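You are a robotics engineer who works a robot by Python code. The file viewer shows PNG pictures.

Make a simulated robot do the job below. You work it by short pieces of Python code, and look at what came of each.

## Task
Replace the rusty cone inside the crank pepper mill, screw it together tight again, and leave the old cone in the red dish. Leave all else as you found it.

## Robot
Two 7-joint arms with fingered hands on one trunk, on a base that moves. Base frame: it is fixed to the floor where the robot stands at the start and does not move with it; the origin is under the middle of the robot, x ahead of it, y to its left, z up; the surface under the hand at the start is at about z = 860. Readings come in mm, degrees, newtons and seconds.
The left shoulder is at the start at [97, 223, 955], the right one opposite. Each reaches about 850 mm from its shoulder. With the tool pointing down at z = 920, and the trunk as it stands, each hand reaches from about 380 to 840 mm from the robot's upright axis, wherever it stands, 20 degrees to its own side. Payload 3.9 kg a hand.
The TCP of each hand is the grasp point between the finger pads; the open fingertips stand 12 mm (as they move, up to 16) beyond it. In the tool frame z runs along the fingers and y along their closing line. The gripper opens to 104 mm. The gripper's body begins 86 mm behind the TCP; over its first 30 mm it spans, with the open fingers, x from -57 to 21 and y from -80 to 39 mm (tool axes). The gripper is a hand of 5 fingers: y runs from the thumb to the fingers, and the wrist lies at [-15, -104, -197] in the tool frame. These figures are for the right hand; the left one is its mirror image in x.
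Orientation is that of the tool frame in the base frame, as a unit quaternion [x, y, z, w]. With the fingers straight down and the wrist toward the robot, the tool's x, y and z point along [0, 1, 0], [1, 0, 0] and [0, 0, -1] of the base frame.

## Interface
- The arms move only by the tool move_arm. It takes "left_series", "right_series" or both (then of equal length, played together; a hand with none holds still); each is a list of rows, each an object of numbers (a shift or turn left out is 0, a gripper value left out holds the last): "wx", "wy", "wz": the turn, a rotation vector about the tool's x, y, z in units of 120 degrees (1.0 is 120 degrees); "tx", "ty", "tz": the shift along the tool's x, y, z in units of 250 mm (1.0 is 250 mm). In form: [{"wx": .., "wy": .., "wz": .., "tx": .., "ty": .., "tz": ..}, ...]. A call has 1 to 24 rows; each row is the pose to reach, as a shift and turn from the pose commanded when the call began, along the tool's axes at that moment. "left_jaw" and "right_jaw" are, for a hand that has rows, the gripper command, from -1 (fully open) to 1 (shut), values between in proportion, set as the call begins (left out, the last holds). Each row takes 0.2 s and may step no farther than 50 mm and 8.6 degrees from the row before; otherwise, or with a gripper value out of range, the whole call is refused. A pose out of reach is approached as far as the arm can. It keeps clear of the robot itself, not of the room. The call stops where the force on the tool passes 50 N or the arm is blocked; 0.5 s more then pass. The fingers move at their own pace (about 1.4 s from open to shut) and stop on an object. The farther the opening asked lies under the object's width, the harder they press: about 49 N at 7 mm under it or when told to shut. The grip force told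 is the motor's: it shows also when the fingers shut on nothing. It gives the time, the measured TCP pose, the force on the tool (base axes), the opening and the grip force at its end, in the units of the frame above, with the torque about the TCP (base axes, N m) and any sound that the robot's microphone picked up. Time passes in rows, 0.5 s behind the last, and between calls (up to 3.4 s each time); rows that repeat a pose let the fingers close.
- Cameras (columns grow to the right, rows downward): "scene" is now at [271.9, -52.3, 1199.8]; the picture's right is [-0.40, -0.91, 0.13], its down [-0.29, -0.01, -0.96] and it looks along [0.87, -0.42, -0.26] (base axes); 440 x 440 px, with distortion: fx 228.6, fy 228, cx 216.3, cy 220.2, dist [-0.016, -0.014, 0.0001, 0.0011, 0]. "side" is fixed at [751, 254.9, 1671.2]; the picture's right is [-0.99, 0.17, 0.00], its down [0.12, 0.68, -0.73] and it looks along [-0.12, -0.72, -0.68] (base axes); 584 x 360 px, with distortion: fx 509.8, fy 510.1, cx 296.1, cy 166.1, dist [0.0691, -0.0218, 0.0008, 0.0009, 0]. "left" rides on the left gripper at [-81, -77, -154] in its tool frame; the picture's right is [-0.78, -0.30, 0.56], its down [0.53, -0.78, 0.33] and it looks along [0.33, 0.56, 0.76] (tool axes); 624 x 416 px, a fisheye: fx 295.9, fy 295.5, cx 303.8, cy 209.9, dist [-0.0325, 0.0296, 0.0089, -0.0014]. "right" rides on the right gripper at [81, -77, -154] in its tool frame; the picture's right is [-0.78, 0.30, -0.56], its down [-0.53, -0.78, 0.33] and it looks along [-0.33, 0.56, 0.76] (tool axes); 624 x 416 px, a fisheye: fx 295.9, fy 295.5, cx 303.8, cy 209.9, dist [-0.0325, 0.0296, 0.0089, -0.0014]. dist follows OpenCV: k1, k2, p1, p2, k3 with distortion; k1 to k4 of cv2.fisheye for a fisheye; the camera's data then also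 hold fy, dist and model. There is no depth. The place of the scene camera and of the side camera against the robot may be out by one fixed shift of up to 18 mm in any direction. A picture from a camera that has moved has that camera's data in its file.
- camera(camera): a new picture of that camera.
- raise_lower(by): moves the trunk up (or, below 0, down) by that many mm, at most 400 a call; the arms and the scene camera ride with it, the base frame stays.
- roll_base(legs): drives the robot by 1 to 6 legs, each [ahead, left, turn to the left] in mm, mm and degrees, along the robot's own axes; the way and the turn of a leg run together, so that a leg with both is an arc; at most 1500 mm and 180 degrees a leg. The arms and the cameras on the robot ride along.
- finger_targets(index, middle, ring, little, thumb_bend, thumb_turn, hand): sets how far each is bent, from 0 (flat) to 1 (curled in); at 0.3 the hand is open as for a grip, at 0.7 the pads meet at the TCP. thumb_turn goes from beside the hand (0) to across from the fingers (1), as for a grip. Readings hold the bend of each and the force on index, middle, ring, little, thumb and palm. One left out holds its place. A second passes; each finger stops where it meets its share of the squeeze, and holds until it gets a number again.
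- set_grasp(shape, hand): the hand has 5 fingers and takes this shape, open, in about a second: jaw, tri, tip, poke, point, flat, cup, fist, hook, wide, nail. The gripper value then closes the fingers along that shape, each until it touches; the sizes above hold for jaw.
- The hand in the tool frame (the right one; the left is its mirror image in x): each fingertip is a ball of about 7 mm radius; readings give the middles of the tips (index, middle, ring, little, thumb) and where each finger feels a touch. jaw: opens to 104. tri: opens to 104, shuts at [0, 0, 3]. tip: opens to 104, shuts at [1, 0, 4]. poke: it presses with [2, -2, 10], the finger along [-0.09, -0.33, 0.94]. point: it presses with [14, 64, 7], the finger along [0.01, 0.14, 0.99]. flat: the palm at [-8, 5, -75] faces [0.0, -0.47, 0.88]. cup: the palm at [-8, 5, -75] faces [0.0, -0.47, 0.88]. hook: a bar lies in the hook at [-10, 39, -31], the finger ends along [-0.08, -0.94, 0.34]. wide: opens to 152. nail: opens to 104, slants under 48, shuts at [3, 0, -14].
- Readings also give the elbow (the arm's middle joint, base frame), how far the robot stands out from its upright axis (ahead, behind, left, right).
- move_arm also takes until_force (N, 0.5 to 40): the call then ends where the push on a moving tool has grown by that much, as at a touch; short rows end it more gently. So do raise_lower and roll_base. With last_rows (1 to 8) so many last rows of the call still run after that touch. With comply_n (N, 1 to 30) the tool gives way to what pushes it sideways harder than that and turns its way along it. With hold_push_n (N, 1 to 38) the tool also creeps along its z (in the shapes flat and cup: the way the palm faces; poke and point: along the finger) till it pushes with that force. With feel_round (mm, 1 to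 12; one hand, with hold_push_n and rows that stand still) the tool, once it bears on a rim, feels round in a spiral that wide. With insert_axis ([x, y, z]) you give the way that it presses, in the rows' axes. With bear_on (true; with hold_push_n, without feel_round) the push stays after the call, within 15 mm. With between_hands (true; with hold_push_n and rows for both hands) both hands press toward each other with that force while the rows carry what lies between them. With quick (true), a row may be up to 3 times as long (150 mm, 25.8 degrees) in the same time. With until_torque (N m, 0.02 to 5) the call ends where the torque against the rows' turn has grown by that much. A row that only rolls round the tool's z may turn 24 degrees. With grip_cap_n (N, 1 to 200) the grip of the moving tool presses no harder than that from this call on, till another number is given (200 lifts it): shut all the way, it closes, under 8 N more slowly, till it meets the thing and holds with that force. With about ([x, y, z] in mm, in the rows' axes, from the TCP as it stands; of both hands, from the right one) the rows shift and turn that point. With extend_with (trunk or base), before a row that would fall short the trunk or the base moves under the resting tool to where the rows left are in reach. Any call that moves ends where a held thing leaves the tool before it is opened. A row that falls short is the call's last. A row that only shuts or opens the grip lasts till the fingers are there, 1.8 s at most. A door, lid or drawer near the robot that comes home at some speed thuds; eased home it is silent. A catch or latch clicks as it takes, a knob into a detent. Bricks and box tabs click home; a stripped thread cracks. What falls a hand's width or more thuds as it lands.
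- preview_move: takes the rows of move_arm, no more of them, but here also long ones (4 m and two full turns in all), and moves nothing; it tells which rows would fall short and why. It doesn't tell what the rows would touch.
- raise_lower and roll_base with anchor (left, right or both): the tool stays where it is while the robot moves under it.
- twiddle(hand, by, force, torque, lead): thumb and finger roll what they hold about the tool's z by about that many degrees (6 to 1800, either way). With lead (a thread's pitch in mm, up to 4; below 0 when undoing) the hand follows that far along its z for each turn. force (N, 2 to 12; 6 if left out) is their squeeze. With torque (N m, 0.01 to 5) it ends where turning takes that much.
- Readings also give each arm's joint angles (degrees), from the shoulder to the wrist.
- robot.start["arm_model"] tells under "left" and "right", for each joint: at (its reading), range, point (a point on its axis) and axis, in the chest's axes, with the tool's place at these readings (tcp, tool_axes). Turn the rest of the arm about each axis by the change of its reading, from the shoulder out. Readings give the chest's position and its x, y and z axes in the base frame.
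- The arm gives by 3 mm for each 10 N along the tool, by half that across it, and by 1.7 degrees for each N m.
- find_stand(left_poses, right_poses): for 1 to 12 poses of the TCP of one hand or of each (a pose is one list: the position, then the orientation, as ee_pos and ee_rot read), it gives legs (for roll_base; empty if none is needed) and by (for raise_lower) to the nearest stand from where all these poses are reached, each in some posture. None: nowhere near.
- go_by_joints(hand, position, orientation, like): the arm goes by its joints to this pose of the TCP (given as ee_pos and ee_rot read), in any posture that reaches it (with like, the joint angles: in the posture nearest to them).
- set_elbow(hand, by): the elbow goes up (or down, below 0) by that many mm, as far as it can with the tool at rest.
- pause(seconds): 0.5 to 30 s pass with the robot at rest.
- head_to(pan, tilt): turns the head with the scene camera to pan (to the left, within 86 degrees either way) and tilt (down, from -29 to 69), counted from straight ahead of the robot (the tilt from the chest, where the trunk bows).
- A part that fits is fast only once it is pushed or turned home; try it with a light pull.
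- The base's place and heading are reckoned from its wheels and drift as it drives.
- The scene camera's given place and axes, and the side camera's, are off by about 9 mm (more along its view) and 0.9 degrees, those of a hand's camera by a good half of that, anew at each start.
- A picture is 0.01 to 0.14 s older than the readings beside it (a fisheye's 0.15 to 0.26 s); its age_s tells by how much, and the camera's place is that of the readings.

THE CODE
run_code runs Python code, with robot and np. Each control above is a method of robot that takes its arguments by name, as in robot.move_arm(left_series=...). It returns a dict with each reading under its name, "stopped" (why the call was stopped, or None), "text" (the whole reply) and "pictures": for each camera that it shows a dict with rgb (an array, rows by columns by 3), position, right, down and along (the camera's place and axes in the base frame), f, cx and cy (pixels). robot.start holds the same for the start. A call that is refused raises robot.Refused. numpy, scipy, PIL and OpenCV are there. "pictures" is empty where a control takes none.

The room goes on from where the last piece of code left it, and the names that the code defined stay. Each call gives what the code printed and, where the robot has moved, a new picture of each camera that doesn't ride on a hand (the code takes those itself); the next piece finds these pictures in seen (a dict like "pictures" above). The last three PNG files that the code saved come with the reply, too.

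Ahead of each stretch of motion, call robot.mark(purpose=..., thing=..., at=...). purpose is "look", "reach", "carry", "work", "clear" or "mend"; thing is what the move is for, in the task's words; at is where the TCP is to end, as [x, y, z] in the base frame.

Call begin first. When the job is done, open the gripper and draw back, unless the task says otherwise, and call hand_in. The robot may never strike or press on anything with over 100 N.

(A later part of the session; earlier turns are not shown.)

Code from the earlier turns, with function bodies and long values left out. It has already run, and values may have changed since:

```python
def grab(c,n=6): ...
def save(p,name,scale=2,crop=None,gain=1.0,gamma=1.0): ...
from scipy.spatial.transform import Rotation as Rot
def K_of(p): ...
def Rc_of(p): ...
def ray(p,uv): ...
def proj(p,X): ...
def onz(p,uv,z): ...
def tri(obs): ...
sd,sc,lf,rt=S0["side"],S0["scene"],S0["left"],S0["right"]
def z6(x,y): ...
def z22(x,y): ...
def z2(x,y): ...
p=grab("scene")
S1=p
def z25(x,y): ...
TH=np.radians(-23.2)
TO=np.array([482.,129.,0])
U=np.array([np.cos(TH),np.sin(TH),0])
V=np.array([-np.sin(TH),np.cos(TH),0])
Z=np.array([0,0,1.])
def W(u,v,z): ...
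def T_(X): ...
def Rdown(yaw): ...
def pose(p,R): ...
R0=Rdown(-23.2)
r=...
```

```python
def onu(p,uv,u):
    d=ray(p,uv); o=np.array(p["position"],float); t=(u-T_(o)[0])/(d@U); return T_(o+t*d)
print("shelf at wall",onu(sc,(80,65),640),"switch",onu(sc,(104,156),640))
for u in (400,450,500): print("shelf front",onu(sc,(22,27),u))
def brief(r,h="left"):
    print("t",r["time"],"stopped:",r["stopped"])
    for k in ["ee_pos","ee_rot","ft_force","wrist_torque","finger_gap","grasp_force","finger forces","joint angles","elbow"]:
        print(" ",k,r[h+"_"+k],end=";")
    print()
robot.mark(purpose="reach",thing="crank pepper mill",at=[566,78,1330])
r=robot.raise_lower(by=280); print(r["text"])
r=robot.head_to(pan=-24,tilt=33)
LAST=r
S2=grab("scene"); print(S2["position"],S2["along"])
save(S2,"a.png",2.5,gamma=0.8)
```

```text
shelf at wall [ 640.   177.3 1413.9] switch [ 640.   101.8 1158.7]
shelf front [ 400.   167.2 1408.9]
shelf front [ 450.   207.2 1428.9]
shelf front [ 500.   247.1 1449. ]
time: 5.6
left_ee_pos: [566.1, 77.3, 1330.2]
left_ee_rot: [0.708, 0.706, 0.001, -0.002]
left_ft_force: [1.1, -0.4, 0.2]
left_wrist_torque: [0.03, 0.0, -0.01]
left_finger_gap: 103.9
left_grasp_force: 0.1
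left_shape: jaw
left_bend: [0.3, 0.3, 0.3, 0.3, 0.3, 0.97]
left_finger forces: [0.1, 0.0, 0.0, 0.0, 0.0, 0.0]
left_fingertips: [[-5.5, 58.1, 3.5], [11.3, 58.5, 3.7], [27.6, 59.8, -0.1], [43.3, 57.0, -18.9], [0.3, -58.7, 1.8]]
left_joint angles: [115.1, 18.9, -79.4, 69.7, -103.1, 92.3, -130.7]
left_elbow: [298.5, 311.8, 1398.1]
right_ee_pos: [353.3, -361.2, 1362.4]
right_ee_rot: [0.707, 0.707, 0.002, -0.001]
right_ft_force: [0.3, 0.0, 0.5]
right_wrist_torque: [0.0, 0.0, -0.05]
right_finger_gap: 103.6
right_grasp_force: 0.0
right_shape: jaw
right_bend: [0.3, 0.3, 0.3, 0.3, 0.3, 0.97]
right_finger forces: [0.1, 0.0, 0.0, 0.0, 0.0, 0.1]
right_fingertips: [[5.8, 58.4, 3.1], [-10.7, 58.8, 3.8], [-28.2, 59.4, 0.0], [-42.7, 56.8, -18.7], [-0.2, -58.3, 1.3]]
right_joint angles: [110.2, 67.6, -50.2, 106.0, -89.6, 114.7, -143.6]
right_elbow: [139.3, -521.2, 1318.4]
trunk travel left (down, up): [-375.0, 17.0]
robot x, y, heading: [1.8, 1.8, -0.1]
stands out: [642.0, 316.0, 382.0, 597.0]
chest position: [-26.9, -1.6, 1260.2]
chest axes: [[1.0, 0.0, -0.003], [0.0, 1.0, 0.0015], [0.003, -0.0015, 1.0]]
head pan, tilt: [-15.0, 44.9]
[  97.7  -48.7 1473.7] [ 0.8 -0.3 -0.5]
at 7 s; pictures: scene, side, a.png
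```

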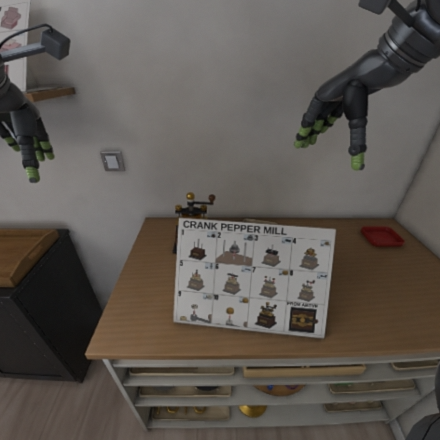

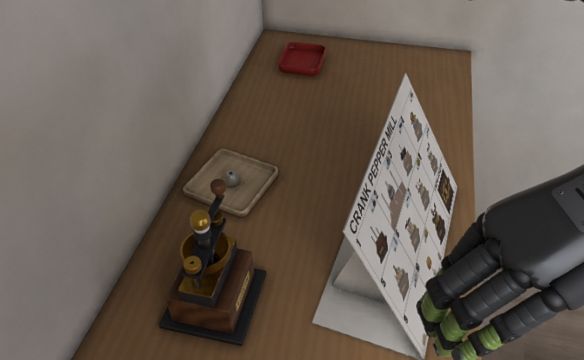

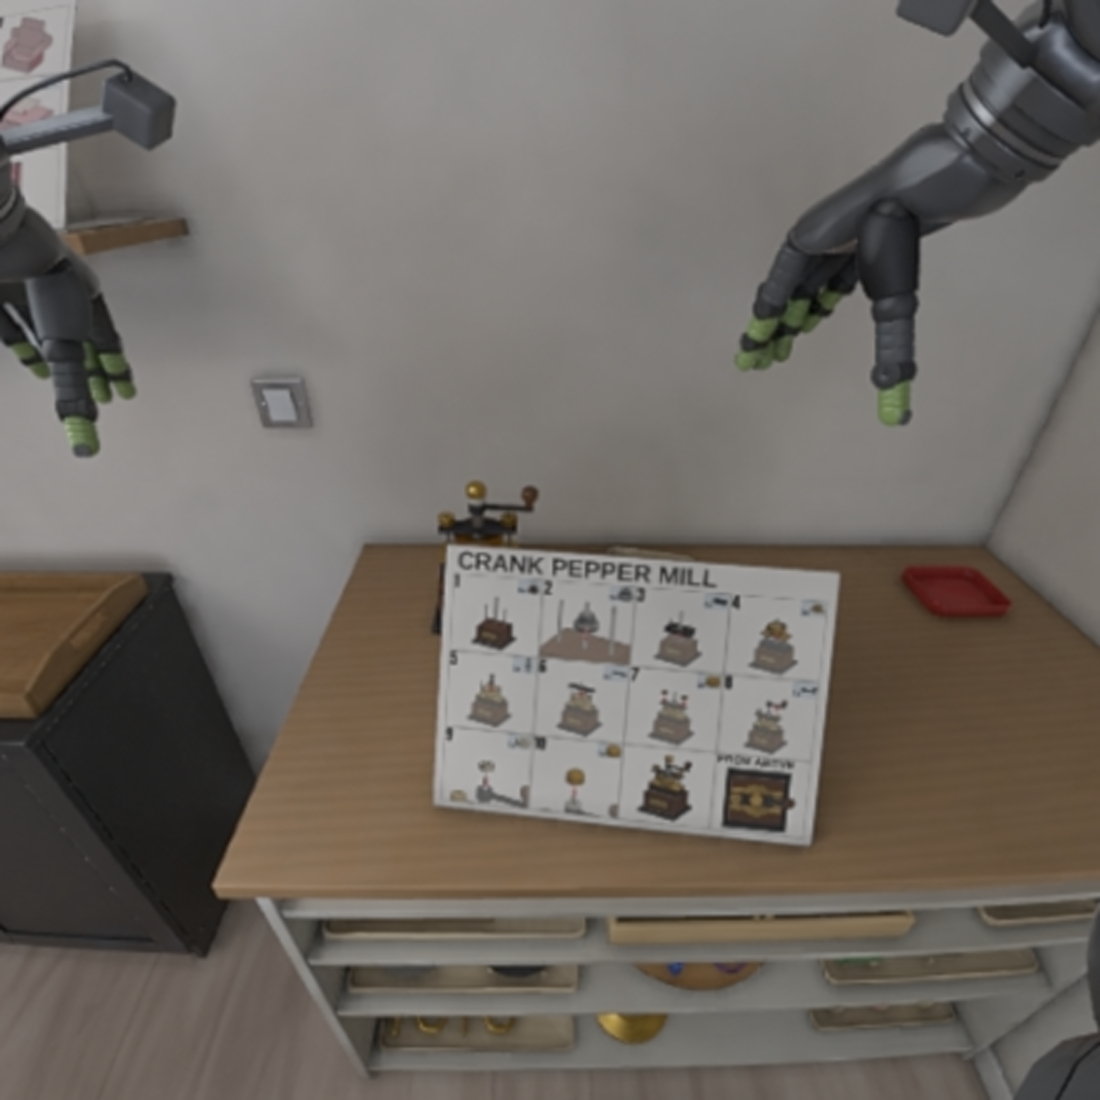

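```python
L2=grab("left"); R2=grab("right"); SD2=grab("side")
save(L2,"a.png",2,gamma=0.8); save(R2,"b.png",2,gamma=0.8)
AM=robot.start["arm_model"]
def fk(h,q):
    m=AM[h]; R=np.eye(3); t=np.zeros(3); pts=[]; axs=[]
    for i in range(7):
        a=np.array(m["axis"][i],float); a/=np.linalg.norm(a); c=np.array(m["point"][i],float)
        pts.append(R@c+t); axs.append(R@a)
        Ri=Rot.from_rotvec(a*np.radians(q[i]-m["at"][i])).as_matrix()
        t=R@(c-Ri@c)+t; R=R@Ri
    return R@np.array(m["tcp"])+t, R@np.array(m["tool_axes"]).T, np.array(pts), np.array(axs)
def chest(r): return np.array(r["chest position"],float), np.array(r["chest axes"],float).T
cp,cR=chest(LAST)
for h in ("left","right"):
    p,R,pts,ax=fk(h,LAST[h+"_joint angles"]); print(cp+cR@p,LAST[h+"_ee_pos"],cp+cR@pts[3],LAST[h+"_elbow"]); print(cR@R)
print(fk("left",[0,0,0,0,0,0,0])[2],fk("left",[0,0,0,0,0,0,0])[3],fk("left",[0,0,0,0,0,0,0])[:2])
```

```text
[ 564.6   78.9 1333.5] [565.8, 77.7, 1330.0] [ 295.9  310.9 1397.6] [298.5, 311.8, 1398.1]
[[ 0.  1.  0.]
 [ 1. -0.  0.]
 [ 0.  0. -1.]]
[ 351.8 -358.9 1366.5] [354.3, -360.7, 1364.4] [ 137.3 -520.1 1320.6] [136.3, -517.6, 1317.4]
[[ 0.  1.  0.]
 [ 1. -0.  0.]
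 [ 0.  0. -1.]]
[[  37.8  154.9   -0.1]
 [  37.8  224.4   -0.2]
 [  38.1  224.3  -98.4]
 [  58.6  224.  -327.8]
 [  38.9  223.9 -424.6]
 [  39.4  223.6 -630.2]
 [  39.4  223.5 -685.2]] [[-0. -1.  0.]
 [ 1. -0.  0.]
 [-0.  0.  1.]
 [-0. -1.  0.]
 [-0.  0.  1.]
 [-0. -1.  0.]
 [-0.  0.  1.]] (array([   4.5,  208.2, -850.6]), array([[ 0. ,  0.8, -0.6],
       [ 1. , -0. , -0. ],
       [-0. , -0.6, -0.8]]))
at 7 s; pictures: a.png, b.png
```

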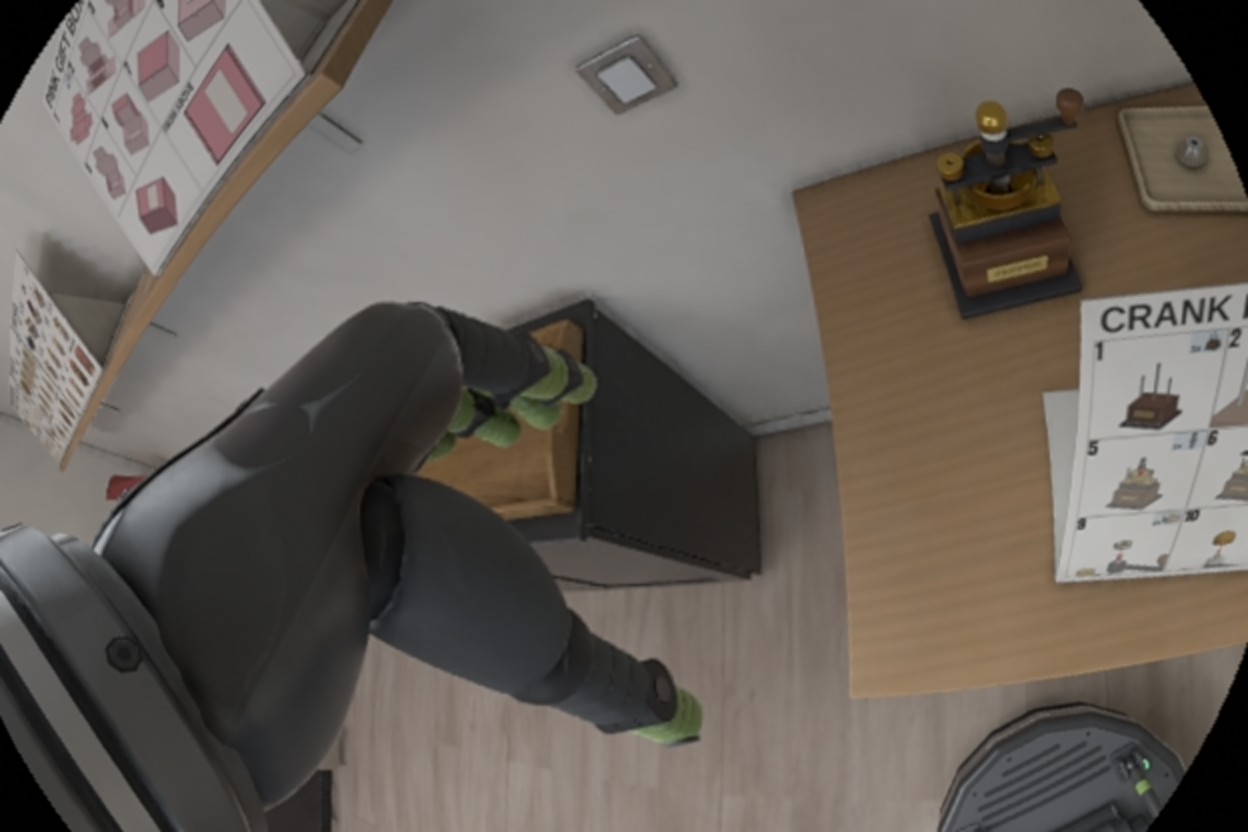

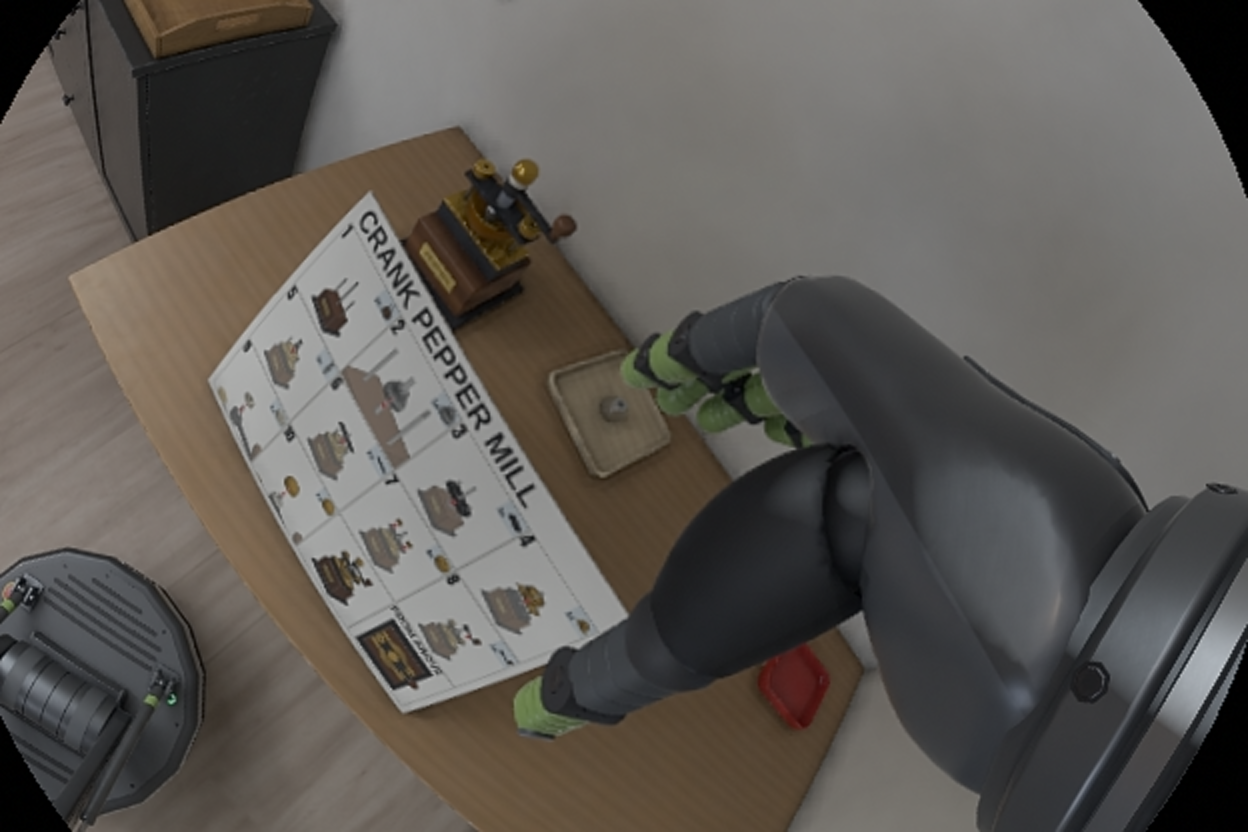

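```python
from scipy.optimize import least_squares
obs=dict(
 dome=[(sd,z6(360,478)),(L2,z2(991,117)),(R2,z2(525,172)),(S2,z25(476,490))],
 knob=[(sd,z6(468,280)),(L2,z2(1069,103)),(R2,z2(565,225)),(S2,z25(530,495))],
 nutL=[(sd,z6(313,737)),(L2,z2(950,161)),(R2,z2(485,166))],
 cone=[(sd,z6(544,198)),(L2,z2(1192,145)),(R2,z2(618,405))],
 btl=[(sd,z22(756,512)),(L2,z2(1082,301)),(R2,z2(371,191)),(S2,z25(447,546))],
 btr=[(sd,z22(892,162)),(S2,z25(839,573))],
 bfr=[(sd,z22(1007,410)),(R2,z2(404,713)),(S2,z25(811,845))],
 tFL=[(L2,z2(852,697)),(R2,z2(69,277)),(S2,z25(214,884)),(lf,z2(756,743)),(rt,z2(18,88))],
 tBL=[(L2,z2(793,192)),(R2,z2(458,127)),(S2,z25(364,545))],
 dish=[(sd,z22(665,130)),(R2,z2(794,686)),(S2,z25(955,591))],
 foot=[(S2,z25(370,1075)),(S1,z25(385,698))],
 shelf=[(L2,z2(322,72)),(S2,z25(75,234))])
for k,o in obs.items():
    X,e=tri(o); print(k,T_(X),e)
def Rtab(yaw,lean=0,pitch=0):
    # right hand: lean>0 puts the little finger side (-x) down, wrist towards -x
    return Rdown(np.degrees(TH)+yaw)@Rot.from_euler("y",lean,degrees=True).as_matrix()@Rot.from_euler("x",pitch,degrees=True).as_matrix()
print(T_(TO+Rtab(-90,45)@np.array([-15,-104,-197.])))
def ik_family(h,p,R,cp,cR,n=24):
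    pc=cR.T@(p-cp); Rc=cR.T@R; rng=np.array(AM[h]["range"]); out=[]
    p0,R0,pts0,_=fk(h,AM[h]["at"]); wl=R0.T@(pts0[5]-p0); w=pc+Rc@wl; s=pts0[1]
    d=np.linalg.norm(w-s)
    if d>628: return out,d
    a=(w-s)/d; up=np.array([0,0,1.])-a*a[2]; up/=np.linalg.norm(up); side=np.cross(a,up)*(1 if h=="right" else -1)
    for sw in range(0,181,15):
        e=np.cos(np.radians(sw))*up+np.sin(np.radians(sw))*side; e2=np.cross(a,e)
        def res(q):
            pp,RR,pts,_=fk(h,q); el=pts[3]-s; el=el-a*(el@a); el/=np.linalg.norm(el)
            return np.r_[pp-pc,100*Rot.from_matrix(RR@Rc.T).as_rotvec(),100*(el-e)]
        best=None
        seeds=([out[-1][1]] if out else [])+[[110,60,-60,80,-90,90,-120],[70,30,-30,70,-90,60,-90],[70,30,-30,70,60,-60,60]]
        for q0 in seeds:
            o=least_squares(res,np.clip(q0,rng[:,0]+1,rng[:,1]-1),bounds=(rng[:,0],rng[:,1]),max_nfev=40)
            if o.cost<1: best=o.x; break
        if best is not None: out.append((sw,best,cp+fk(h,best)[2]@cR.T))
    return out,d
BQ=np.array([[89,-208,876],[40,-621,876],[190,-635,1135],[239,-221,1135]],float)
g=np.linspace(0,1,25)
BP=np.array([(BQ[0]*(1-a)+BQ[1]*a)*(1-b)+(BQ[3]*(1-a)+BQ[2]*a)*b for a in g for b in g])
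def clear_pts(pts):
    pts=T_(pts); c=[]
    for A,B in ((pts[1],pts[3]),(pts[3],pts[5]),(pts[5],pts[6])):
        L=A+np.linspace(0,1,15)[:,None]*(B-A); c.append(np.min(np.linalg.norm(L[:,None]-BP[None],axis=2)))
    return min(c)
def stand(u,v,hd,z=1260):
    R=Rot.from_euler("z",np.degrees(TH)+hd,degrees=True).as_matrix(); return W(u,v,z)+R@np.array([-28,0,0]),R
def report(st,poses,h="right"):
    cp,cR=stand(*st); print("STAND",st,"shoulder",T_(cp+cR@fk(h,AM[h]["at"])[2][1]))
    for n,(p,R) in poses.items():
        fam,d=ik_family(h,p,R,cp,cR)
        print("  ",n,int(d),[(sw,int(clear_pts(pts))) for sw,q,pts in fam], (np.round(fam[len(fam)//2][1]) if fam else ""))
import time; t0=time.time()
report((-262,-680,55),{"tray45":(W(520,-514,890),Rtab(45)),"tray70":(W(520,-514,890),Rtab(70)),"dish":(W(482,-1032,895),Rtab(0))})
print(time.time()-t0)
```

```text
dome [ 452.4 -232.8 1094.4] [array([ 1.5, -1.4]), array([-2.5,  1. ]), array([ 1.1, -0.8]), array([0.7, 0.6])]
knob [ 453.6 -310.3 1087.3] [array([ 1.1, -1.3]), array([-2.5,  0.7]), array([ 0.3, -0. ]), array([0.6, 0.1])]
nutL [ 452.9 -186.8 1049.6] [array([ 1.3, -1.6]), array([-2.2,  1.9]), array([1.6, 0.3])]
cone [ 521.4 -520.1  904.8] [array([ 0.6, -0.6]), array([-1. ,  1.4]), array([ 1.2, -0.2])]
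btl [ 236.6 -222.5 1138.4] [array([ 1.8, -2.1]), array([-4.4,  1.4]), array([ 1.2, -0.5]), array([1.1, 0.5])]
btr [ 190.  -627.8 1134.9] [array([0.1, 0.8]), array([ 0.4, -0.5])]
bfr [  40.9 -612.9  883. ] [array([0.3, 0.4]), array([-1. , -3.4]), array([3.3, 0.7])]
tFL [  0.4  -1.3 884.6] [array([-1.3,  0.8]), array([ 2.7, -0.9]), array([3.5, 3.1]), array([-3.1,  2.6]), array([ 0. , -4.2])]
tBL [620.7   1.2 894.6] [array([-0.4,  0.9]), array([ 0.3, -1.4]), array([1.1, 0.4])]
dish [  486.1 -1052.1   877.4] [array([ 0.1, -0.7]), array([-1.4, -2.7]), array([2.6, 0.4])]
foot [-11.1 -61.2 335.2] [array([ 1.7, -0.1]), array([-2. , -0.2])]
shelf [ 374.4  152.4 1433.7] [array([-2.1,  0.2]), array([1.2, 0.8])]
[-149.9  104.   128.7]
STAND (-262, -680, 55) shoulder [ -74.9 -799.3 1260.4]
   tray45 594 [(45, 155), (60, 156), (75, 155), (90, 153), (105, 147), (120, 139), (135, 129), (150, 117), (165, 98), (180, 74)] [ 48.  48. -34.  47.  59. -49.  -4.]
   tray70 625 [(60, 125), (75, 125), (90, 122), (105, 118), (120, 113), (135, 106), (150, 97), (165, 87), (180, 76)] [ 60.  43. -42.  23.  87. -55. -54.]
   dish 542 [(0, 311), (15, 322), (45, 333), (60, 334), (75, 334), (90, 334), (105, 332), (120, 328), (135, 320), (150, 306), (165, 285), (180, 259)] [ 132.  126. -124.   69. -117.   47. -172.]
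3.9485931396484375
at 7 s; pictures: none, as the robot has not moved
```

```python
print("foot",T_(onz(S2,[z25(370,1075),z25(700,1066),z25(975,1057)],0)),T_(onz(S1,[z25(385,698),z25(700,752),z25(1010,805)],0)))
print("panel top",onu(S2,z25(257,897),30),onu(S1,z25(193,449),30),tri([(S2,z25(257,897)),(S1,z25(193,449))]))
print("shelf1 corner",T_(tri([(S2,z25(283,916)),(S1,z25(253,497))])[0]),T_(tri([(S2,z25(311,964)),(S1,z25(305,577))])[0]),T_(tri([(S2,z25(339,1013)),(S1,z25(348,637))])[0]))
print("cab",T_(onz(S2,z25(203,953),0)),T_(onz(L2,z2(757,577),0)))
def flip(q):
    q=np.array(q,float); q[4]=(q[4]+360)%360-180; q[5]=-q[5]; q[6]=(q[6]+360)%360-180; return q
def report(st,poses,h="right"):
    cp,cR=stand(*st); print("STAND",st,"shoulder",T_(cp+cR@fk(h,AM[h]["at"])[2][1]))
    for n,(p,R) in poses.items():
        fam,d=ik_family(h,p,R,cp,cR)
        print("  ",n,int(d),[(sw,int(clear_pts(pts))) for sw,q,pts in fam if sw%30==0])
        for sw,q,pts in fam:
            if sw in (60,90,120): print("        ",sw,np.round(q if q[5]>0 else flip(q)))
PS={"dome":(W(453,-233,1130),Rtab(-30)),"bridge":(W(453,-233,1035),Rtab(0)),"cone":(W(453,-233,960),Rtab(-90,45)),"coneUp":(W(453,-233,1120),Rtab(-90,45)),
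    "t1":(W(520,-80,880),Rtab(-30)),"t2":(W(300,-100,880),Rtab(-45)),"t3":(W(400,-80,890),Rtab(-90,45))}
report((-170,190,5),PS)
report((-150,230,15),PS)
```

```text
foot [[   68.5    22.      0. ]
 [   75.9  -635.4     0. ]
 [   59.2 -1204.2     0. ]] [[   56.3     7.3     0. ]
 [   58.9  -602.3     0. ]
 [   54.9 -1218.4     0. ]]
panel top [ 30.   -3.7 812.1] [ 30.   -6.3 801.9] (array([530.5, 123. , 775.6]), [array([-0.1,  0.1]), array([ 0.2, -0.1])])
shelf1 corner [ 70.4  16.5 676.9] [ 87.3  33.5 475.3] [ 94.   37.7 243.7]
cab [287.  456.2   0. ] [246.5 418.1   0. ]
STAND (-170, 190, 5) shoulder [-141.1  -30.  1260.4]
   dome 526 [(60, 207), (90, 178), (120, 129), (150, 87), (180, 96)]
         60 [ 127.   50. -141.   74.  -93.   54. -121.]
         90 [ 101.   58.  -95.   74. -115.   73. -126.]
         120 [  72.   53.  -47.   74. -136.   88. -137.]
   bridge 536 [(60, 128), (90, 102), (120, 68), (150, 40), (180, 35)]
         60 [ 115.   56. -138.   71.  -77.   34. -163.]
         90 [  84.   63.  -87.   71. -102.   52. -163.]
         120 [  56.   55.  -37.   71. -122.   68. -171.]
   cone 486 [(60, 49), (90, 40), (120, 45), (150, 72), (180, 109)]
         60 [  94.   52. -129.   87. -148.   66.   -3.]
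         90 [  60.   57.  -79.   87. -163.   75.  -24.]
         120 [  34.   46.  -35.   87. -179.   79.  -45.]
   coneUp 455 [(60, 139), (90, 123), (120, 87), (150, 83), (180, 115)]
         60 [ 124.   53. -142.   95. -131.   70.  -16.]
         90 [  87.   63.  -89.   95. -147.   85.  -34.]
         120 [  52.   53.  -37.   95. -166.   94.  -54.]
   t1 592 [(60, 122), (90, 103), (120, 109), (150, 138), (180, 180)]
         60 [  83.   26. -121.   48. -112.   46. -100.]
         90 [  71.   29.  -88.   48. -134.   56. -109.]
         120 [  59.   25.  -55.   48. -155.   63. -121.]
   t2 401 [(60, 117), (90, 103), (120, 110), (150, 141), (180, 164)]
         60 [  95.   49. -133.  109. -137.   71.  -50.]
         90 [  59.   57.  -85.  109. -149.   87.  -70.]
         120 [  25.   45.  -40.  109. -166.   96.  -93.]
   t3 462 [(60, 118), (120, 107), (150, 152), (180, 220)]
         60 [  85.   34. -129.   93. -147.   84.   16.]
         120 [ 34.  36. -54.  93. 172.  94. -27.]
STAND (-150, 230, 15) shoulder [ -83.3   18.3 1260.4]
   dome 491 [(30, 207), (60, 207), (90, 178), (120, 121), (150, 72), (180, 95)]
         60 [ -22.  117.    5.   85.  -94.   51. -122.]
         90 [ -55.  100.   60.   85. -113.   72. -128.]
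         120 [  47.   71.  -20.   85. -133.   89. -139.]
   bridge 508 [(0, 147), (30, 144), (60, 131), (90, 102), (120, 63), (150, 30), (180, 39)]
         60 [ -31.  108.    6.   80.  -77.   31. -168.]
         90 [  63.   84.  -65.   80. -100.   51. -167.]
         120 [  21.   68.   -0.   80. -119.   70. -174.]
   cone 447 [(0, 109), (30, 82), (60, 51), (90, 44), (120, 52), (150, 83), (180, 118)]
         60 [ 104.   74. -140.   97. -155.   65.   -2.]
         90 [  20.   74.  -37.   97. -166.   73.  -25.]
         120 [   4.   53.   -2.   97. -179.   77.  -49.]
   coneUp 413 [(30, 139), (60, 139), (90, 124), (120, 87), (150, 85), (180, 121)]
         60 [ -21.  113.    1.  106. -135.   67.  -15.]
         90 [  75.   86.  -76.  106. -147.   83.  -35.]
         120 [  17.   65.    0.  106. -163.   93.  -57.]
   t1 540 [(60, 114), (90, 77), (120, 87), (150, 133), (180, 202)]
         60 [  87.   50. -124.   69. -124.   47.  -89.]
         90 [  62.   53.  -78.   69. -139.   60. -104.]
         120 [  41.   44.  -37.   69. -157.   70. -120.]
   t2 354 [(60, 116), (90, 109), (120, 121), (150, 156), (180, 164)]
         60 [ 101.   71. -143.  119. -145.   72.  -50.]
         90 [  15.   73.  -42.  119. -155.   86.  -73.]
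         120 [  -6.   50.   -6.  119. -168.   94.  -98.]
   t3 411 [(60, 105), (120, 111), (150, 165), (180, 234)]
         60 [  83.   56. -130.  106. -155.   87.   19.]
         120 [ 10.  46. -29. 106. 169.  93. -29.]
at 7 s; pictures: none, as the robot has not moved
```

```python
_p0,_R0,_pts0,_ax0=fk("right",[0]*7)
WL=_R0.T@(_pts0[5]-_p0); SH=_pts0[1]
print(WL,_pts0,_ax0,_R0)
EL0=_pts0[3]-SH; FW0=_pts0[5]-_pts0[3]
def rotm(a,t): return Rot.from_rotvec(np.array(a,float)*t).as_matrix()
_q4=np.radians(np.linspace(2,144,600)); _W=EL0+Rot.from_rotvec(np.outer(_q4,[0,-1,0])).apply(FW0); _d=np.linalg.norm(_W,axis=1); _i0=np.argmax(_d)
def ika(p,R,cp,cR,sw):
    pc=cR.T@(p-cp); Rc=cR.T@R; w=pc+Rc@WL-SH; d=np.linalg.norm(w)
    if d>_d[_i0] or d<_d[-1]: return None
    q4=np.interp(-d,-_d[_i0:],_q4[_i0:]); w0=EL0+rotm([0,-1,0],q4)@FW0
    a=w/d; up=np.array([0,0,1.])-a*a[2]; up/=np.linalg.norm(up); side=np.cross(a,up)
    e=np.cos(np.radians(sw))*up+np.sin(np.radians(sw))*side
    a0=w0/np.linalg.norm(w0); e0=EL0-a0*(EL0@a0); e0/=np.linalg.norm(e0)
    Rs=np.stack([a,e,np.cross(a,e)],1)@np.stack([a0,e0,np.cross(a0,e0)],1).T
    y,x,z=Rot.from_matrix(Rs).as_euler("YXZ",degrees=True)
    q1,q2,q3=-y*1,x*np.sign(_ax0[1][0]),z*np.sign(_ax0[2][2])
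    Rw=(Rs@rotm([0,-1,0],q4)).T@Rc@_R0.T
    z1,y1,z2_=Rot.from_matrix(Rw).as_euler("ZYZ",degrees=True)
    q=np.array([q1,q2,q3,np.degrees(q4),z1*np.sign(_ax0[4][2]),y1*np.sign(_ax0[5][1]),z2_*np.sign(_ax0[6][2])])
    if q[5]<0: q=flip(q)
    pts=np.array([SH,SH,SH,SH+Rs@EL0,SH,SH+w,pc+Rc@(_R0.T@(_pts0[6]-_p0))])@cR.T+cp
    return q,pts,d
cp,cR=stand(-170,190,5); print(ika(*PS["cone"],cp,cR,90)[0],ika(*PS["dome"],cp,cR,90)[0])
def swivel(r,h="right"):
    cp,cR=chest(r); pts=fk(h,r[h+"_joint angles"])[2]; a=pts[5]-pts[1]; a/=np.linalg.norm(a); up=np.array([0,0,1.])-a*a[2]; up/=np.linalg.norm(up); side=np.cross(a,up)*(1 if h=="right" else -1); e=pts[3]-pts[1]
    return np.degrees(np.arctan2(e@side,e@up))
print(swivel(LAST),swivel(LAST,"left"),swivel(robot.start),swivel(robot.start,"left"))
RG=np.array(AM["right"]["range"])
def report(st,poses,sws=(50,70,90,110,130,150,170)):
    cp,cR=stand(*st); print("STAND",st,"shoulder",T_(cp+cR@SH))
    for n,(p,R) in poses.items():
        s=""
        for sw in sws:
            o=ika(p,R,cp,cR,sw)
            if o is None: s="far"; break
            q,pts,d=o; m=np.minimum(q-RG[:,0],RG[:,1]-q); s+=" %3d/%3d(j%d)"%(clear_pts(pts),m.min(),m.argmin()+1)
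        print("  %-8s"%n,int(d) if o else "",s)
PS["cone110"]=(W(453,-233,960),Rtab(-110,45)); PS["cone35"]=(W(453,-233,960),Rtab(-90,35)); PS["br-20"]=(W(453,-233,1035),Rtab(-20))
for st in [(-100,330,-20),(-60,300,-10),(-60,300,-30),(-20,320,-30),(-20,320,-45)]: report(st,PS)
```

```text
[ -15.  -104.5 -197.2] [[  37.7 -152.2    0.3]
 [  37.7 -221.7    0.4]
 [  37.9 -221.8  -97.9]
 [  58.4 -222.1 -327.2]
 [  38.6 -222.2 -424. ]
 [  39.  -222.4 -629.7]
 [  39.1 -222.5 -684.8]] [[-0. -1.  0.]
 [-1.  0. -0.]
 [ 0. -0. -1.]
 [-0. -1.  0.]
 [ 0. -0. -1.]
 [-0. -1.  0.]
 [ 0. -0. -1.]] [[ 0.   0.8 -0.6]
 [ 1.  -0.  -0. ]
 [-0.  -0.6 -0.8]]
[  60.5   57.3  -78.6   86.7 -162.7   74.8  -23.6] [ 101.3   58.6  -95.5   74.3 -114.6   72.5 -126.2]
130.57532773820898 92.13266485484252 166.46057031711345 90.46060531814219
STAND (-100, 330, -20) shoulder [-166.7  118.3 1260.4]
  dome     611  207/  9(j7) 199/ 12(j7) 189/ 12(j7) 178/ 10(j7) 170/  6(j7) 165/  0(j7) 167/ -6(j5)
  bridge    far
  cone     557   93/ 12(j3)  88/ 14(j5)  87/  6(j5)  90/ -2(j5)  99/-12(j5) 109/-10(j5) 117/  0(j5)
  coneUp   530  139/  7(j3) 139/ 30(j3) 139/ 22(j5) 132/ 10(j5) 126/ -1(j5) 128/-13(j5) 136/ -5(j5)
  t1        far
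  t2       451  164/  6(j3) 159/ 23(j5) 158/ 16(j5) 161/  7(j5) 164/ -2(j5) 164/-13(j5) 164/ -7(j5)
  t3       490  193/  8(j3) 179/  2(j5) 175/ -6(j5) 182/-15(j5) 200/ -5(j5) 225/  4(j5) 234/ 12(j5)
  cone110  578  137/ 13(j3) 129/ 21(j5) 127/  7(j5) 131/ -7(j5) 141/-10(j5) 155/  4(j5) 169/ 18(j5)
  cone35   571  100/ 13(j3)  93/ 28(j5)  91/ 17(j5)  95/  5(j5) 102/ -7(j5) 113/-12(j5) 122/  0(j5)
  br-20    613  125/ -5(j7) 118/ -1(j7) 111/ -1(j7) 103/ -2(j7)  98/ -6(j7)  97/ -4(j7) 100/  0(j5)
STAND (-60, 300, -10) shoulder [ -88.9   80.  1260.4]
  dome     525  207/ -4(j3) 203/ 20(j3) 180/ 33(j7) 149/ 27(j7) 119/ 19(j7) 101/  9(j7) 107/ -6(j5)
  bridge   547  132/  0(j3) 119/ -2(j7) 102/ -5(j7)  81/ -3(j7)  60/  1(j7)  46/  8(j7)  50/ 13(j5)
  cone     475   74/  3(j3)  66/  5(j5)  64/  0(j5)  69/ -7(j5)  82/-14(j5) 101/ -9(j5) 117/ -1(j5)
  coneUp   444  139/ -8(j3) 139/ 17(j3) 132/ 18(j5) 113/  9(j5) 100/ -1(j5) 104/-13(j5) 121/ -6(j5)
  t1       556  153/ 12(j3) 126/ 34(j3) 115/ 27(j5) 121/ 16(j5) 140/  4(j5) 171/ -7(j5) 208/-11(j5)
  t2       373  145/ -1(j3) 137/ 15(j5) 137/  9(j5) 143/  2(j5) 157/ -6(j5) 164/-15(j5) 164/ -6(j5)
  t3       419  148/  4(j3) 131/ -1(j5) 130/-11(j5) 141/-10(j5) 166/  0(j5) 203/  7(j5) 234/ 14(j5)
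  cone110  496  111/  7(j3)  90/ 15(j5)  86/  3(j5)  90/ -9(j5) 108/ -8(j5) 136/  4(j5) 166/ 16(j5)
  cone35   488   86/  4(j3)  69/ 19(j5)  64/ 10(j5)  68/  0(j5)  81/ -9(j5) 102/-11(j5) 122/  0(j5)
  br-20    527  135/ -1(j3) 121/ 25(j3) 102/ 23(j7)  80/ 16(j7)  60/  8(j7)  55/ -1(j7)  67/ -3(j7)
STAND (-60, 300, -30) shoulder [-162.4  103.1 1260.4]
  dome     600  207/ 15(j3) 199/ 18(j7) 186/ 17(j7) 172/ 14(j7) 160/  9(j7) 153/  3(j7) 155/ -7(j5)
  bridge   620  116/ 15(j3) 110/ 19(j7) 103/ 17(j7)  97/ 16(j7)  91/ 18(j7)  88/ 21(j7)  89/ 13(j5)
  cone     547   89/ 12(j3)  83/ 13(j5)  82/  5(j5)  86/ -3(j5)  94/-13(j5) 106/ -9(j5) 116/  0(j5)
  coneUp   519  139/ 12(j3) 139/ 31(j5) 139/ 21(j5) 128/  9(j5) 121/ -1(j5) 123/-14(j5) 133/ -4(j5)
  t1       629  208/ 13(j3) 206/ 14(j4) 206/ 14(j4) 207/ 14(j4) 210/ 13(j5) 213/ -3(j5) 218/-11(j5)
  t2       442  162/  7(j3) 155/ 22(j5) 153/ 15(j5) 157/  7(j5) 164/ -3(j5) 164/-14(j5) 164/ -6(j5)
  t3       484  186/  8(j3) 171/  3(j5) 167/ -6(j5) 174/-14(j5) 193/ -4(j5) 220/  5(j5) 234/ 13(j5)
  cone110  569  132/ 13(j3) 122/ 20(j5) 120/  6(j5) 124/ -7(j5) 135/ -9(j5) 151/  4(j5) 167/ 18(j5)
  cone35   561   96/ 13(j3)  88/ 27(j5)  86/ 15(j5)  89/  4(j5)  98/ -8(j5) 110/-11(j5) 121/  0(j5)
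  br-20    601  127/  1(j7) 117/  5(j7) 107/  5(j7)  97/  2(j7)  90/ -2(j7)  88/ -7(j7)  92/  0(j5)
STAND (-20, 320, -30) shoulder [-122.4  123.1 1260.4]
  dome     576  207/ 12(j3) 201/ 21(j7) 184/ 20(j7) 165/ 16(j7) 147/ 10(j7) 139/  2(j7) 142/ -6(j7)
  bridge   600  123/ 13(j3) 114/ 15(j7) 102/ 12(j7)  91/ 11(j7)  80/ 14(j7)  74/ 18(j7)  76/ 14(j5)
  cone     523   88/ 10(j3)  82/  9(j5)  81/  3(j5)  86/ -3(j5)  96/-11(j5) 109/-11(j5) 119/ -3(j5)
  coneUp   494  139/  8(j3) 139/ 29(j5) 139/ 20(j5) 127/ 11(j5) 118/  0(j5) 121/-11(j5) 132/ -8(j5)
  t1       597  183/ 14(j3) 170/ 30(j2) 167/ 32(j2) 172/ 22(j5) 184/  9(j5) 202/ -4(j5) 222/-13(j5)
  t2       416  162/  5(j3) 155/ 19(j5) 155/ 13(j5) 160/  6(j5) 164/ -2(j5) 164/-12(j5) 164/ -9(j5)
  t3       454  179/  6(j5) 165/ -1(j5) 164/ -9(j5) 174/-13(j5) 195/ -4(j5) 225/  4(j5) 234/ 11(j5)
  cone110  541  128/ 12(j3) 117/ 17(j5) 114/  4(j5) 119/ -8(j5) 133/-10(j5) 153/  3(j5) 171/ 15(j5)
  cone35   536   96/ 11(j3)  86/ 23(j5)  84/ 14(j5)  88/  3(j5)  98/ -7(j5) 112/-13(j5) 124/ -2(j5)
  br-20    579  130/  4(j7) 119/  8(j7) 106/  8(j7)  92/  4(j7)  82/ -1(j7)  80/ -7(j7)  87/  1(j5)
STAND (-20, 320, -45) shoulder [-169.9  156.3 1260.4]
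  dome      far
  bridge    far
  cone     578  101/ 13(j3)  98/ 18(j5)  98/  9(j5) 101/  0(j5) 107/ -9(j5) 114/-12(j5) 119/ -3(j5)
  coneUp   552  139/ 17(j3) 139/ 35(j5) 139/ 24(j5) 139/ 13(j5) 135/  1(j5) 137/-11(j5) 139/ -8(j5)
  t1        far
  t2       468  164/ 10(j3) 164/ 25(j5) 164/ 18(j5) 164/  9(j5) 164/  0(j5) 164/-10(j5) 164/-10(j5)
  t3       502  206/  9(j3) 195/  1(j5) 193/ -6(j5) 200/-15(j5) 217/ -6(j5) 234/  1(j5) 234/  9(j5)
  cone110  595  150/ 14(j3) 145/ 22(j5) 144/  8(j5) 148/ -6(j5) 155/-11(j5) 164/  3(j5) 173/ 10(j2)
  cone35   591  109/ 14(j3) 105/ 29(j2) 104/ 20(j5) 107/  7(j5) 112/ -4(j5) 119/-14(j5) 125/ -1(j5)
  br-20     far
at 7 s; pictures: none, as the robot has not moved
```

```python
def report(st,poses,sws=(50,70,90,110,130,150,170)):
    cp,cR=stand(*st); print("STAND",st,"shoulder",T_(cp+cR@SH))
    for n,(p,R) in poses.items():
        s=""
        for sw in sws:
            o=ika(p,R,cp,cR,sw)
            if o is None: s="far"; break
            q,pts,d=o; q=flip(q); m=np.minimum(q-RG[:,0],RG[:,1]-q); s+=" %3d/%3d(j%d)"%(clear_pts(pts),m.min(),m.argmin()+1)
        print("  %-8s"%n,int(d) if o else "",s)
for st in [(-60,330,-15),(-40,340,-20),(-40,340,-20,1180),(-120,340,0),(-120,340,10)]: report(st,PS)
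PT={"tray45":(W(521,-520,890),Rtab(45)),"tray20":(W(521,-520,890),Rtab(20)),"tray45up":(W(521,-520,1200),Rtab(45)),"dish":(W(485,-1045,895),Rtab(0))}
for st in [(-262,-680,55),(-262,-640,45),(-262,-600,60),(-262,-500,60),(-262,-800,35)]: report(st,PT)
```

```text
STAND (-60, 330, -15) shoulder [-108.   113.3 1260.4]
  dome     559  207/  2(j3) 202/ 26(j3) 182/ 51(j6) 159/ 41(j6) 138/ 32(j6) 126/ 26(j6) 131/ 23(j6)
  bridge   582  127/  6(j3) 116/ 31(j3) 102/ 50(j4)  86/ 50(j4)  72/ 45(j6)  64/ 38(j6)  66/ 32(j6)
  cone     506   84/ -3(j7)  78/ 12(j7)  77/ 27(j7)  82/ 42(j7)  93/ 52(j6) 108/ 49(j2) 119/ 37(j2)
  coneUp   476  139/ -2(j3) 139/ 23(j3) 138/ 38(j7) 123/ 40(j6) 113/ 34(j6) 116/ 32(j6) 129/ 32(j6)
  t1       581  172/ 14(j3) 154/ 35(j3) 149/ 49(j2) 155/ 47(j2) 170/ 43(j2) 193/ 36(j2) 219/ 28(j2)
  t2       400  158/  0(j3) 151/ 27(j3) 150/ 35(j4) 156/ 35(j6) 164/ 30(j6) 164/ 28(j6) 164/ 28(j6)
  t3       440  170/  6(j3) 156/ -6(j7) 154/  6(j7) 165/ 22(j7) 188/ 38(j7) 220/ 43(j6) 234/ 30(j2)
  cone110  525  123/ -7(j7) 109/  2(j7) 105/ 13(j7) 111/ 26(j7) 126/ 35(j6) 149/ 37(j6) 171/ 33(j2)
  cone35   519   93/  7(j3)  81/ 27(j7)  78/ 39(j7)  82/ 47(j6)  94/ 44(j6) 110/ 43(j6) 124/ 37(j2)
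  br-20    561  132/  5(j3) 120/ 30(j3) 104/ 58(j3)  88/ 52(j6)  74/ 44(j6)  72/ 37(j6)  81/ 32(j6)
STAND (-40, 340, -20) shoulder [-106.7  128.3 1260.4]
  dome     566  207/  5(j3) 202/ 28(j3) 184/ 52(j6) 162/ 42(j6) 143/ 34(j6) 133/ 28(j6) 137/ 24(j6)
  bridge   591  125/  9(j3) 115/ 32(j3) 102/ 46(j4)  89/ 46(j4)  76/ 46(j4)  70/ 39(j6)  72/ 34(j6)
  cone     513   87/ -2(j7)  81/ 13(j7)  81/ 29(j7)  86/ 44(j7)  96/ 54(j6) 110/ 47(j2) 119/ 35(j2)
  coneUp   483  139/  1(j3) 139/ 25(j3) 139/ 39(j7) 126/ 42(j6) 117/ 36(j6) 120/ 33(j6) 132/ 34(j6)
  t1       584  178/ 14(j3) 162/ 34(j3) 157/ 45(j2) 163/ 44(j2) 178/ 39(j2) 200/ 33(j2) 224/ 25(j2)
  t2       405  161/  1(j3) 155/ 27(j3) 155/ 36(j4) 160/ 36(j4) 164/ 31(j6) 164/ 29(j6) 164/ 29(j6)
  t3       443  176/  6(j3) 163/ -7(j7) 162/  8(j7) 174/ 24(j7) 196/ 40(j7) 226/ 43(j2) 234/ 29(j2)
  cone110  529  127/ -6(j7) 115/  3(j7) 112/ 15(j7) 117/ 27(j7) 132/ 37(j6) 153/ 39(j6) 173/ 31(j2)
  cone35   525   95/  9(j3)  85/ 29(j7)  83/ 41(j7)  87/ 49(j6)  98/ 45(j6) 113/ 45(j6) 125/ 35(j2)
  br-20    569  132/  7(j3) 120/ 31(j3) 105/ 56(j4)  91/ 53(j6)  79/ 45(j6)  77/ 38(j6)  86/ 34(j6)
STAND (-40, 340, -20, 1180) shoulder [-106.7  128.3 1180.4]
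  dome     581  203/  4(j3) 188/ 27(j3) 168/ 46(j6) 147/ 37(j6) 129/ 29(j6) 121/ 23(j6) 127/ 20(j6)
  bridge   592  114/  6(j3) 102/ 29(j3)  88/ 45(j4)  73/ 45(j4)  60/ 39(j6)  55/ 32(j6)  59/ 27(j6)
  cone     492   86/  4(j3)  79/ 20(j7)  76/ 34(j7)  79/ 48(j7)  90/ 45(j6) 108/ 43(j6) 120/ 36(j2)
  coneUp   488  139/  0(j3) 139/ 23(j3) 132/ 45(j7) 115/ 36(j6) 106/ 30(j6) 109/ 26(j6) 124/ 25(j6)
  t1       564  165/ 13(j3) 147/ 34(j3) 139/ 49(j2) 143/ 48(j2) 160/ 42(j2) 191/ 35(j2) 225/ 26(j2)
  t2       376  163/ -2(j3) 154/ 23(j3) 148/ 29(j4) 149/ 27(j6) 158/ 20(j6) 164/ 15(j6) 164/ 15(j6)
  t3       405  172/  3(j7) 153/ -3(j7) 146/ 12(j7) 151/ 29(j7) 171/ 30(j6) 209/ 33(j6) 234/ 29(j2)
  cone110  509  122/ -1(j7) 109/  8(j7) 103/ 20(j7) 105/ 30(j6) 120/ 28(j6) 148/ 30(j6) 175/ 32(j2)
  cone35   509   92/  5(j3)  82/ 30(j3)  78/ 45(j7)  80/ 41(j6)  91/ 36(j6) 111/ 34(j6) 127/ 35(j6)
  br-20    571  123/  5(j3) 109/ 28(j3)  93/ 54(j3)  76/ 46(j6)  65/ 38(j6)  64/ 31(j6)  75/ 26(j6)
STAND (-120, 340, 0) shoulder [-110.3  118.3 1260.4]
  dome     564  207/ -9(j3) 202/ 15(j3) 183/ 48(j3) 161/ 42(j6) 140/ 33(j6) 130/ 27(j6) 134/ 24(j6)
  bridge   587  126/  0(j3) 115/ 27(j3) 102/ 48(j4)  88/ 48(j4)  74/ 46(j6)  67/ 39(j6)  69/ 33(j6)
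  cone     510   85/ -2(j7)  79/ 12(j7)  79/ 28(j7)  83/ 43(j7)  94/ 53(j6) 109/ 53(j6) 119/ 44(j2)
  coneUp   481  139/-17(j3) 139/  9(j3) 139/ 38(j7) 124/ 41(j6) 115/ 35(j6) 118/ 33(j6) 130/ 33(j6)
  t1       584  175/ 14(j3) 159/ 38(j3) 154/ 49(j4) 159/ 49(j4) 174/ 49(j4) 196/ 47(j2) 221/ 39(j2)
  t2       404  159/ -6(j3) 153/ 32(j3) 152/ 36(j4) 158/ 35(j6) 164/ 30(j6) 164/ 28(j6) 164/ 29(j6)
  t3       443  173/  5(j3) 159/ -7(j7) 158/  7(j7) 169/ 23(j7) 191/ 39(j7) 222/ 43(j6) 234/ 32(j2)
  cone110  529  125/ -7(j7) 111/  3(j7) 108/ 14(j7) 114/ 26(j7) 129/ 36(j6) 151/ 38(j6) 171/ 42(j2)
  cone35   523   94/  3(j3)  83/ 28(j7)  80/ 40(j7)  84/ 47(j6)  95/ 44(j6) 111/ 44(j6) 124/ 45(j2)
  br-20    566  132/ -3(j3) 120/ 24(j3) 105/ 57(j4)  89/ 53(j6)  77/ 44(j6)  74/ 38(j6)  83/ 33(j6)
STAND (-120, 340, 10) shoulder [ -71.9  123.4 1260.4]
  dome     535  207/-31(j3) 204/-14(j3) 182/ 28(j3) 155/ 39(j6) 128/ 30(j6) 114/ 22(j6) 121/ 18(j6)
  bridge   561  130/-25(j3) 118/  4(j3) 102/ 59(j4)  83/ 53(j6)  65/ 43(j6)  56/ 34(j6)  61/ 27(j6)
  cone     483   82/-13(j3)  76/ 10(j7)  76/ 27(j7)  82/ 43(j7)  94/ 52(j6) 110/ 51(j6) 120/ 46(j2)
  coneUp   451  139/-19(j3) 139/-28(j3) 138/ 38(j7) 121/ 39(j6) 111/ 33(j6) 114/ 30(j6) 129/ 30(j6)
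  t1       551  165/ 10(j3) 140/ 40(j3) 132/ 62(j6) 139/ 55(j6) 159/ 50(j6) 190/ 47(j6) 224/ 45(j2)
  t2       376  155/-28(j3) 151/ 29(j4) 152/ 29(j4) 158/ 29(j4) 164/ 29(j4) 164/ 28(j6) 164/ 28(j6)
  t3       414  160/  2(j3) 149/ -5(j7) 151/  6(j7) 165/ 23(j7) 191/ 38(j4) 224/ 38(j4) 234/ 31(j2)
  cone110  498  120/ -4(j7) 104/  0(j7) 101/ 13(j7) 108/ 26(j7) 125/ 33(j6) 151/ 36(j6) 174/ 42(j6)
  cone35   494   92/-13(j3)  79/ 25(j7)  76/ 39(j7)  81/ 46(j6)  94/ 42(j6) 112/ 41(j6) 126/ 43(j6)
  br-20    539  135/-28(j3) 121/ -1(j3) 103/ 62(j6)  84/ 51(j6)  69/ 41(j6)  66/ 33(j6)  79/ 28(j6)
STAND (-262, -680, 55) shoulder [ -74.8 -799.2 1260.4]
  tray45   592  159/ 16(j3) 160/ 44(j3) 156/ 45(j4) 149/ 45(j4) 137/ 45(j4) 120/ 45(j4)  94/ 45(j4)
  tray20   579  146/ 13(j3) 145/ 41(j3) 141/ 52(j4) 133/ 52(j4) 122/ 52(j4) 106/ 52(j4)  78/ 48(j2)
  tray45up 583  280/-11(j3) 268/ 12(j3) 249/ 42(j3) 223/ 40(j6) 190/ 32(j6) 154/ 25(j6) 118/ 20(j6)
  dish     551  333/-34(j1) 334/-11(j1) 334/  6(j1) 331/ 21(j1) 323/ 36(j1) 307/ 48(j6) 280/ 42(j6)
STAND (-262, -640, 45) shoulder [ -98.3 -789.9 1260.4]
  tray45   611  129/ 18(j3) 129/ 34(j4) 126/ 34(j4) 119/ 34(j4) 109/ 34(j4)  95/ 34(j4)  76/ 34(j4)
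  tray20   596  123/ 15(j3) 121/ 40(j3) 117/ 43(j4) 110/ 43(j4) 100/ 43(j4)  86/ 43(j4)  61/ 43(j4)
  tray45up 601  269/  0(j3) 256/ 23(j3) 238/ 40(j4) 214/ 40(j4) 185/ 35(j6) 155/ 29(j6) 127/ 25(j6)
  dish     574  339/-35(j1) 342/  9(j1) 341/ 27(j1) 336/ 40(j1) 326/ 52(j1) 307/ 52(j6) 281/ 46(j6)
STAND (-262, -600, 60) shoulder [ -65.1 -702.4 1260.4]
  tray45   559  164/  7(j3) 159/ 56(j3) 151/ 60(j4) 139/ 60(j4) 123/ 57(j6)  94/ 49(j6)  56/ 43(j6)
  tray20   539  154/  2(j3) 147/ 50(j3) 138/ 68(j4) 128/ 60(j6) 117/ 53(j6)  90/ 47(j6)  46/ 44(j6)
  tray45up 549  260/-26(j3) 245/-22(j3) 223/  8(j3) 193/ 38(j6) 156/ 27(j6) 114/ 18(j6)  74/ 11(j6)
  dish     595  271/-20(j1) 273/ -8(j1) 271/  3(j1) 265/ 14(j1) 254/ 26(j1) 238/ 37(j1) 218/ 44(j4)
STAND (-262, -500, 60) shoulder [ -65.1 -602.4 1260.4]
  tray45   550  142/-12(j3) 126/ 56(j5) 111/ 54(j1)  97/ 58(j1)  75/ 54(j6)  42/ 45(j6)   9/ 38(j6)
  tray20   523  142/-23(j3) 124/ 61(j2) 107/ 52(j1)  95/ 57(j1)  77/ 53(j6)  41/ 46(j6)   8/ 42(j6)
  tray45up 540  249/-112(j1) 230/-103(j1) 202/-94(j1) 165/-74(j1) 123/ 26(j6)  80/ 15(j6)  56/  7(j6)
  dish      far
STAND (-262, -800, 35) shoulder [-126.9 -976.  1260.4]
  tray45    far
  tray20    far
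  tray45up  far
  dish     541  465/  2(j3) 467/ 48(j3) 467/ 67(j4) 466/ 61(j6) 462/ 53(j6) 445/ 48(j6) 408/ 44(j6)
at 7 s; pictures: none, as the robot has not moved
```

```python
def leg_to(r,u,v,hd):
    x,y,h=r["robot x, y, heading"]; tgt=W(u,v,0); th=np.radians(np.degrees(TH)+hd-h)
    d=rotm([0,0,1],-np.radians(h))@(tgt-np.array([x,y,0]))
    if abs(th)>1e-6:
        Vm=np.array([[np.sin(th),-(1-np.cos(th))],[1-np.cos(th),np.sin(th)]])/th; a=np.linalg.solve(Vm,d[:2])
    else: a=d[:2]
    return [float(a[0]),float(a[1]),float(np.degrees(th))]
print("dark thing",T_(onz(L2,z2(330,772),0)),T_(onz(L2,z2(330,830),0)))
leg=leg_to(LAST,-270,-650,55); print(leg)
robot.mark(purpose="reach",thing="new cone",at=list(W(521,-520,890)))
r=robot.roll_base(legs=[leg]); LAST=r; print(r["text"])
x,y,h=r["robot x, y, heading"]; print(T_([x,y,0]),h-np.degrees(TH))
R3=grab("right"); L3=grab("left"); save(R3,"a.png",2,gamma=0.8); save(L3,"b.png",2,gamma=0.8)
```

```text
dark thing [-684.4 2436.8    0. ] [-985.6 2429.3    0. ]
[-124.09289539404945, -347.9531967902417, 31.900000000000002]
time: 9.8
left_ee_pos: [408.3, 17.7, 1331.4]
left_ee_rot: [0.48, 0.877, 0.001, -0.003]
left_ft_force: [0.1, 0.4, -1.3]
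left_wrist_torque: [0.01, 0.0, -0.02]
left_finger_gap: 103.9
left_grasp_force: 0.2
left_shape: jaw
left_bend: [0.3, 0.3, 0.3, 0.3, 0.3, 0.97]
left_finger forces: [0.0, 0.0, 0.0, 0.0, 0.0, 0.1]
left_fingertips: [[-5.5, 58.1, 3.5], [11.3, 58.5, 3.7], [27.6, 59.8, -0.1], [43.3, 57.0, -18.9], [0.3, -58.7, 1.8]]
left_joint angles: [115.1, 18.9, -79.3, 69.7, -103.0, 92.3, -130.7]
left_elbow: [54.1, 69.7, 1396.4]
right_ee_pos: [466.1, -465.2, 1364.3]
right_ee_rot: [0.479, 0.878, 0.002, -0.002]
right_ft_force: [-0.8, -1.4, -0.9]
right_wrist_torque: [0.0, 0.01, 0.01]
right_finger_gap: 103.6
right_grasp_force: 0.1
right_shape: jaw
right_bend: [0.3, 0.3, 0.3, 0.3, 0.3, 0.97]
right_finger forces: [0.0, 0.0, 0.1, 0.1, 0.0, 0.1]
right_fingertips: [[5.8, 58.4, 3.1], [-10.7, 58.8, 3.8], [-28.2, 59.4, 0.0], [-42.7, 56.8, -18.7], [-0.2, -58.3, 1.3]]
right_joint angles: [110.3, 67.4, -50.2, 105.7, -89.7, 114.8, -143.8]
right_elbow: [370.4, -717.1, 1321.8]
trunk travel left (down, up): [-373.0, 18.0]
robot x, y, heading: [-22.4, -353.7, 32.8]
stands out: [641.0, 316.0, 381.0, 598.0]
chest position: [-48.6, -369.7, 1259.6]
chest axes: [[0.8407, 0.5415, -0.0027], [-0.5415, 0.8407, 0.0024], [0.0036, -0.0006, 1.0]]
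head pan, tilt: [-24.0, 33.1]
[-273.5 -642.4    0. ] 56.0
at 10 s; pictures: scene, side, a.png, b.png
```

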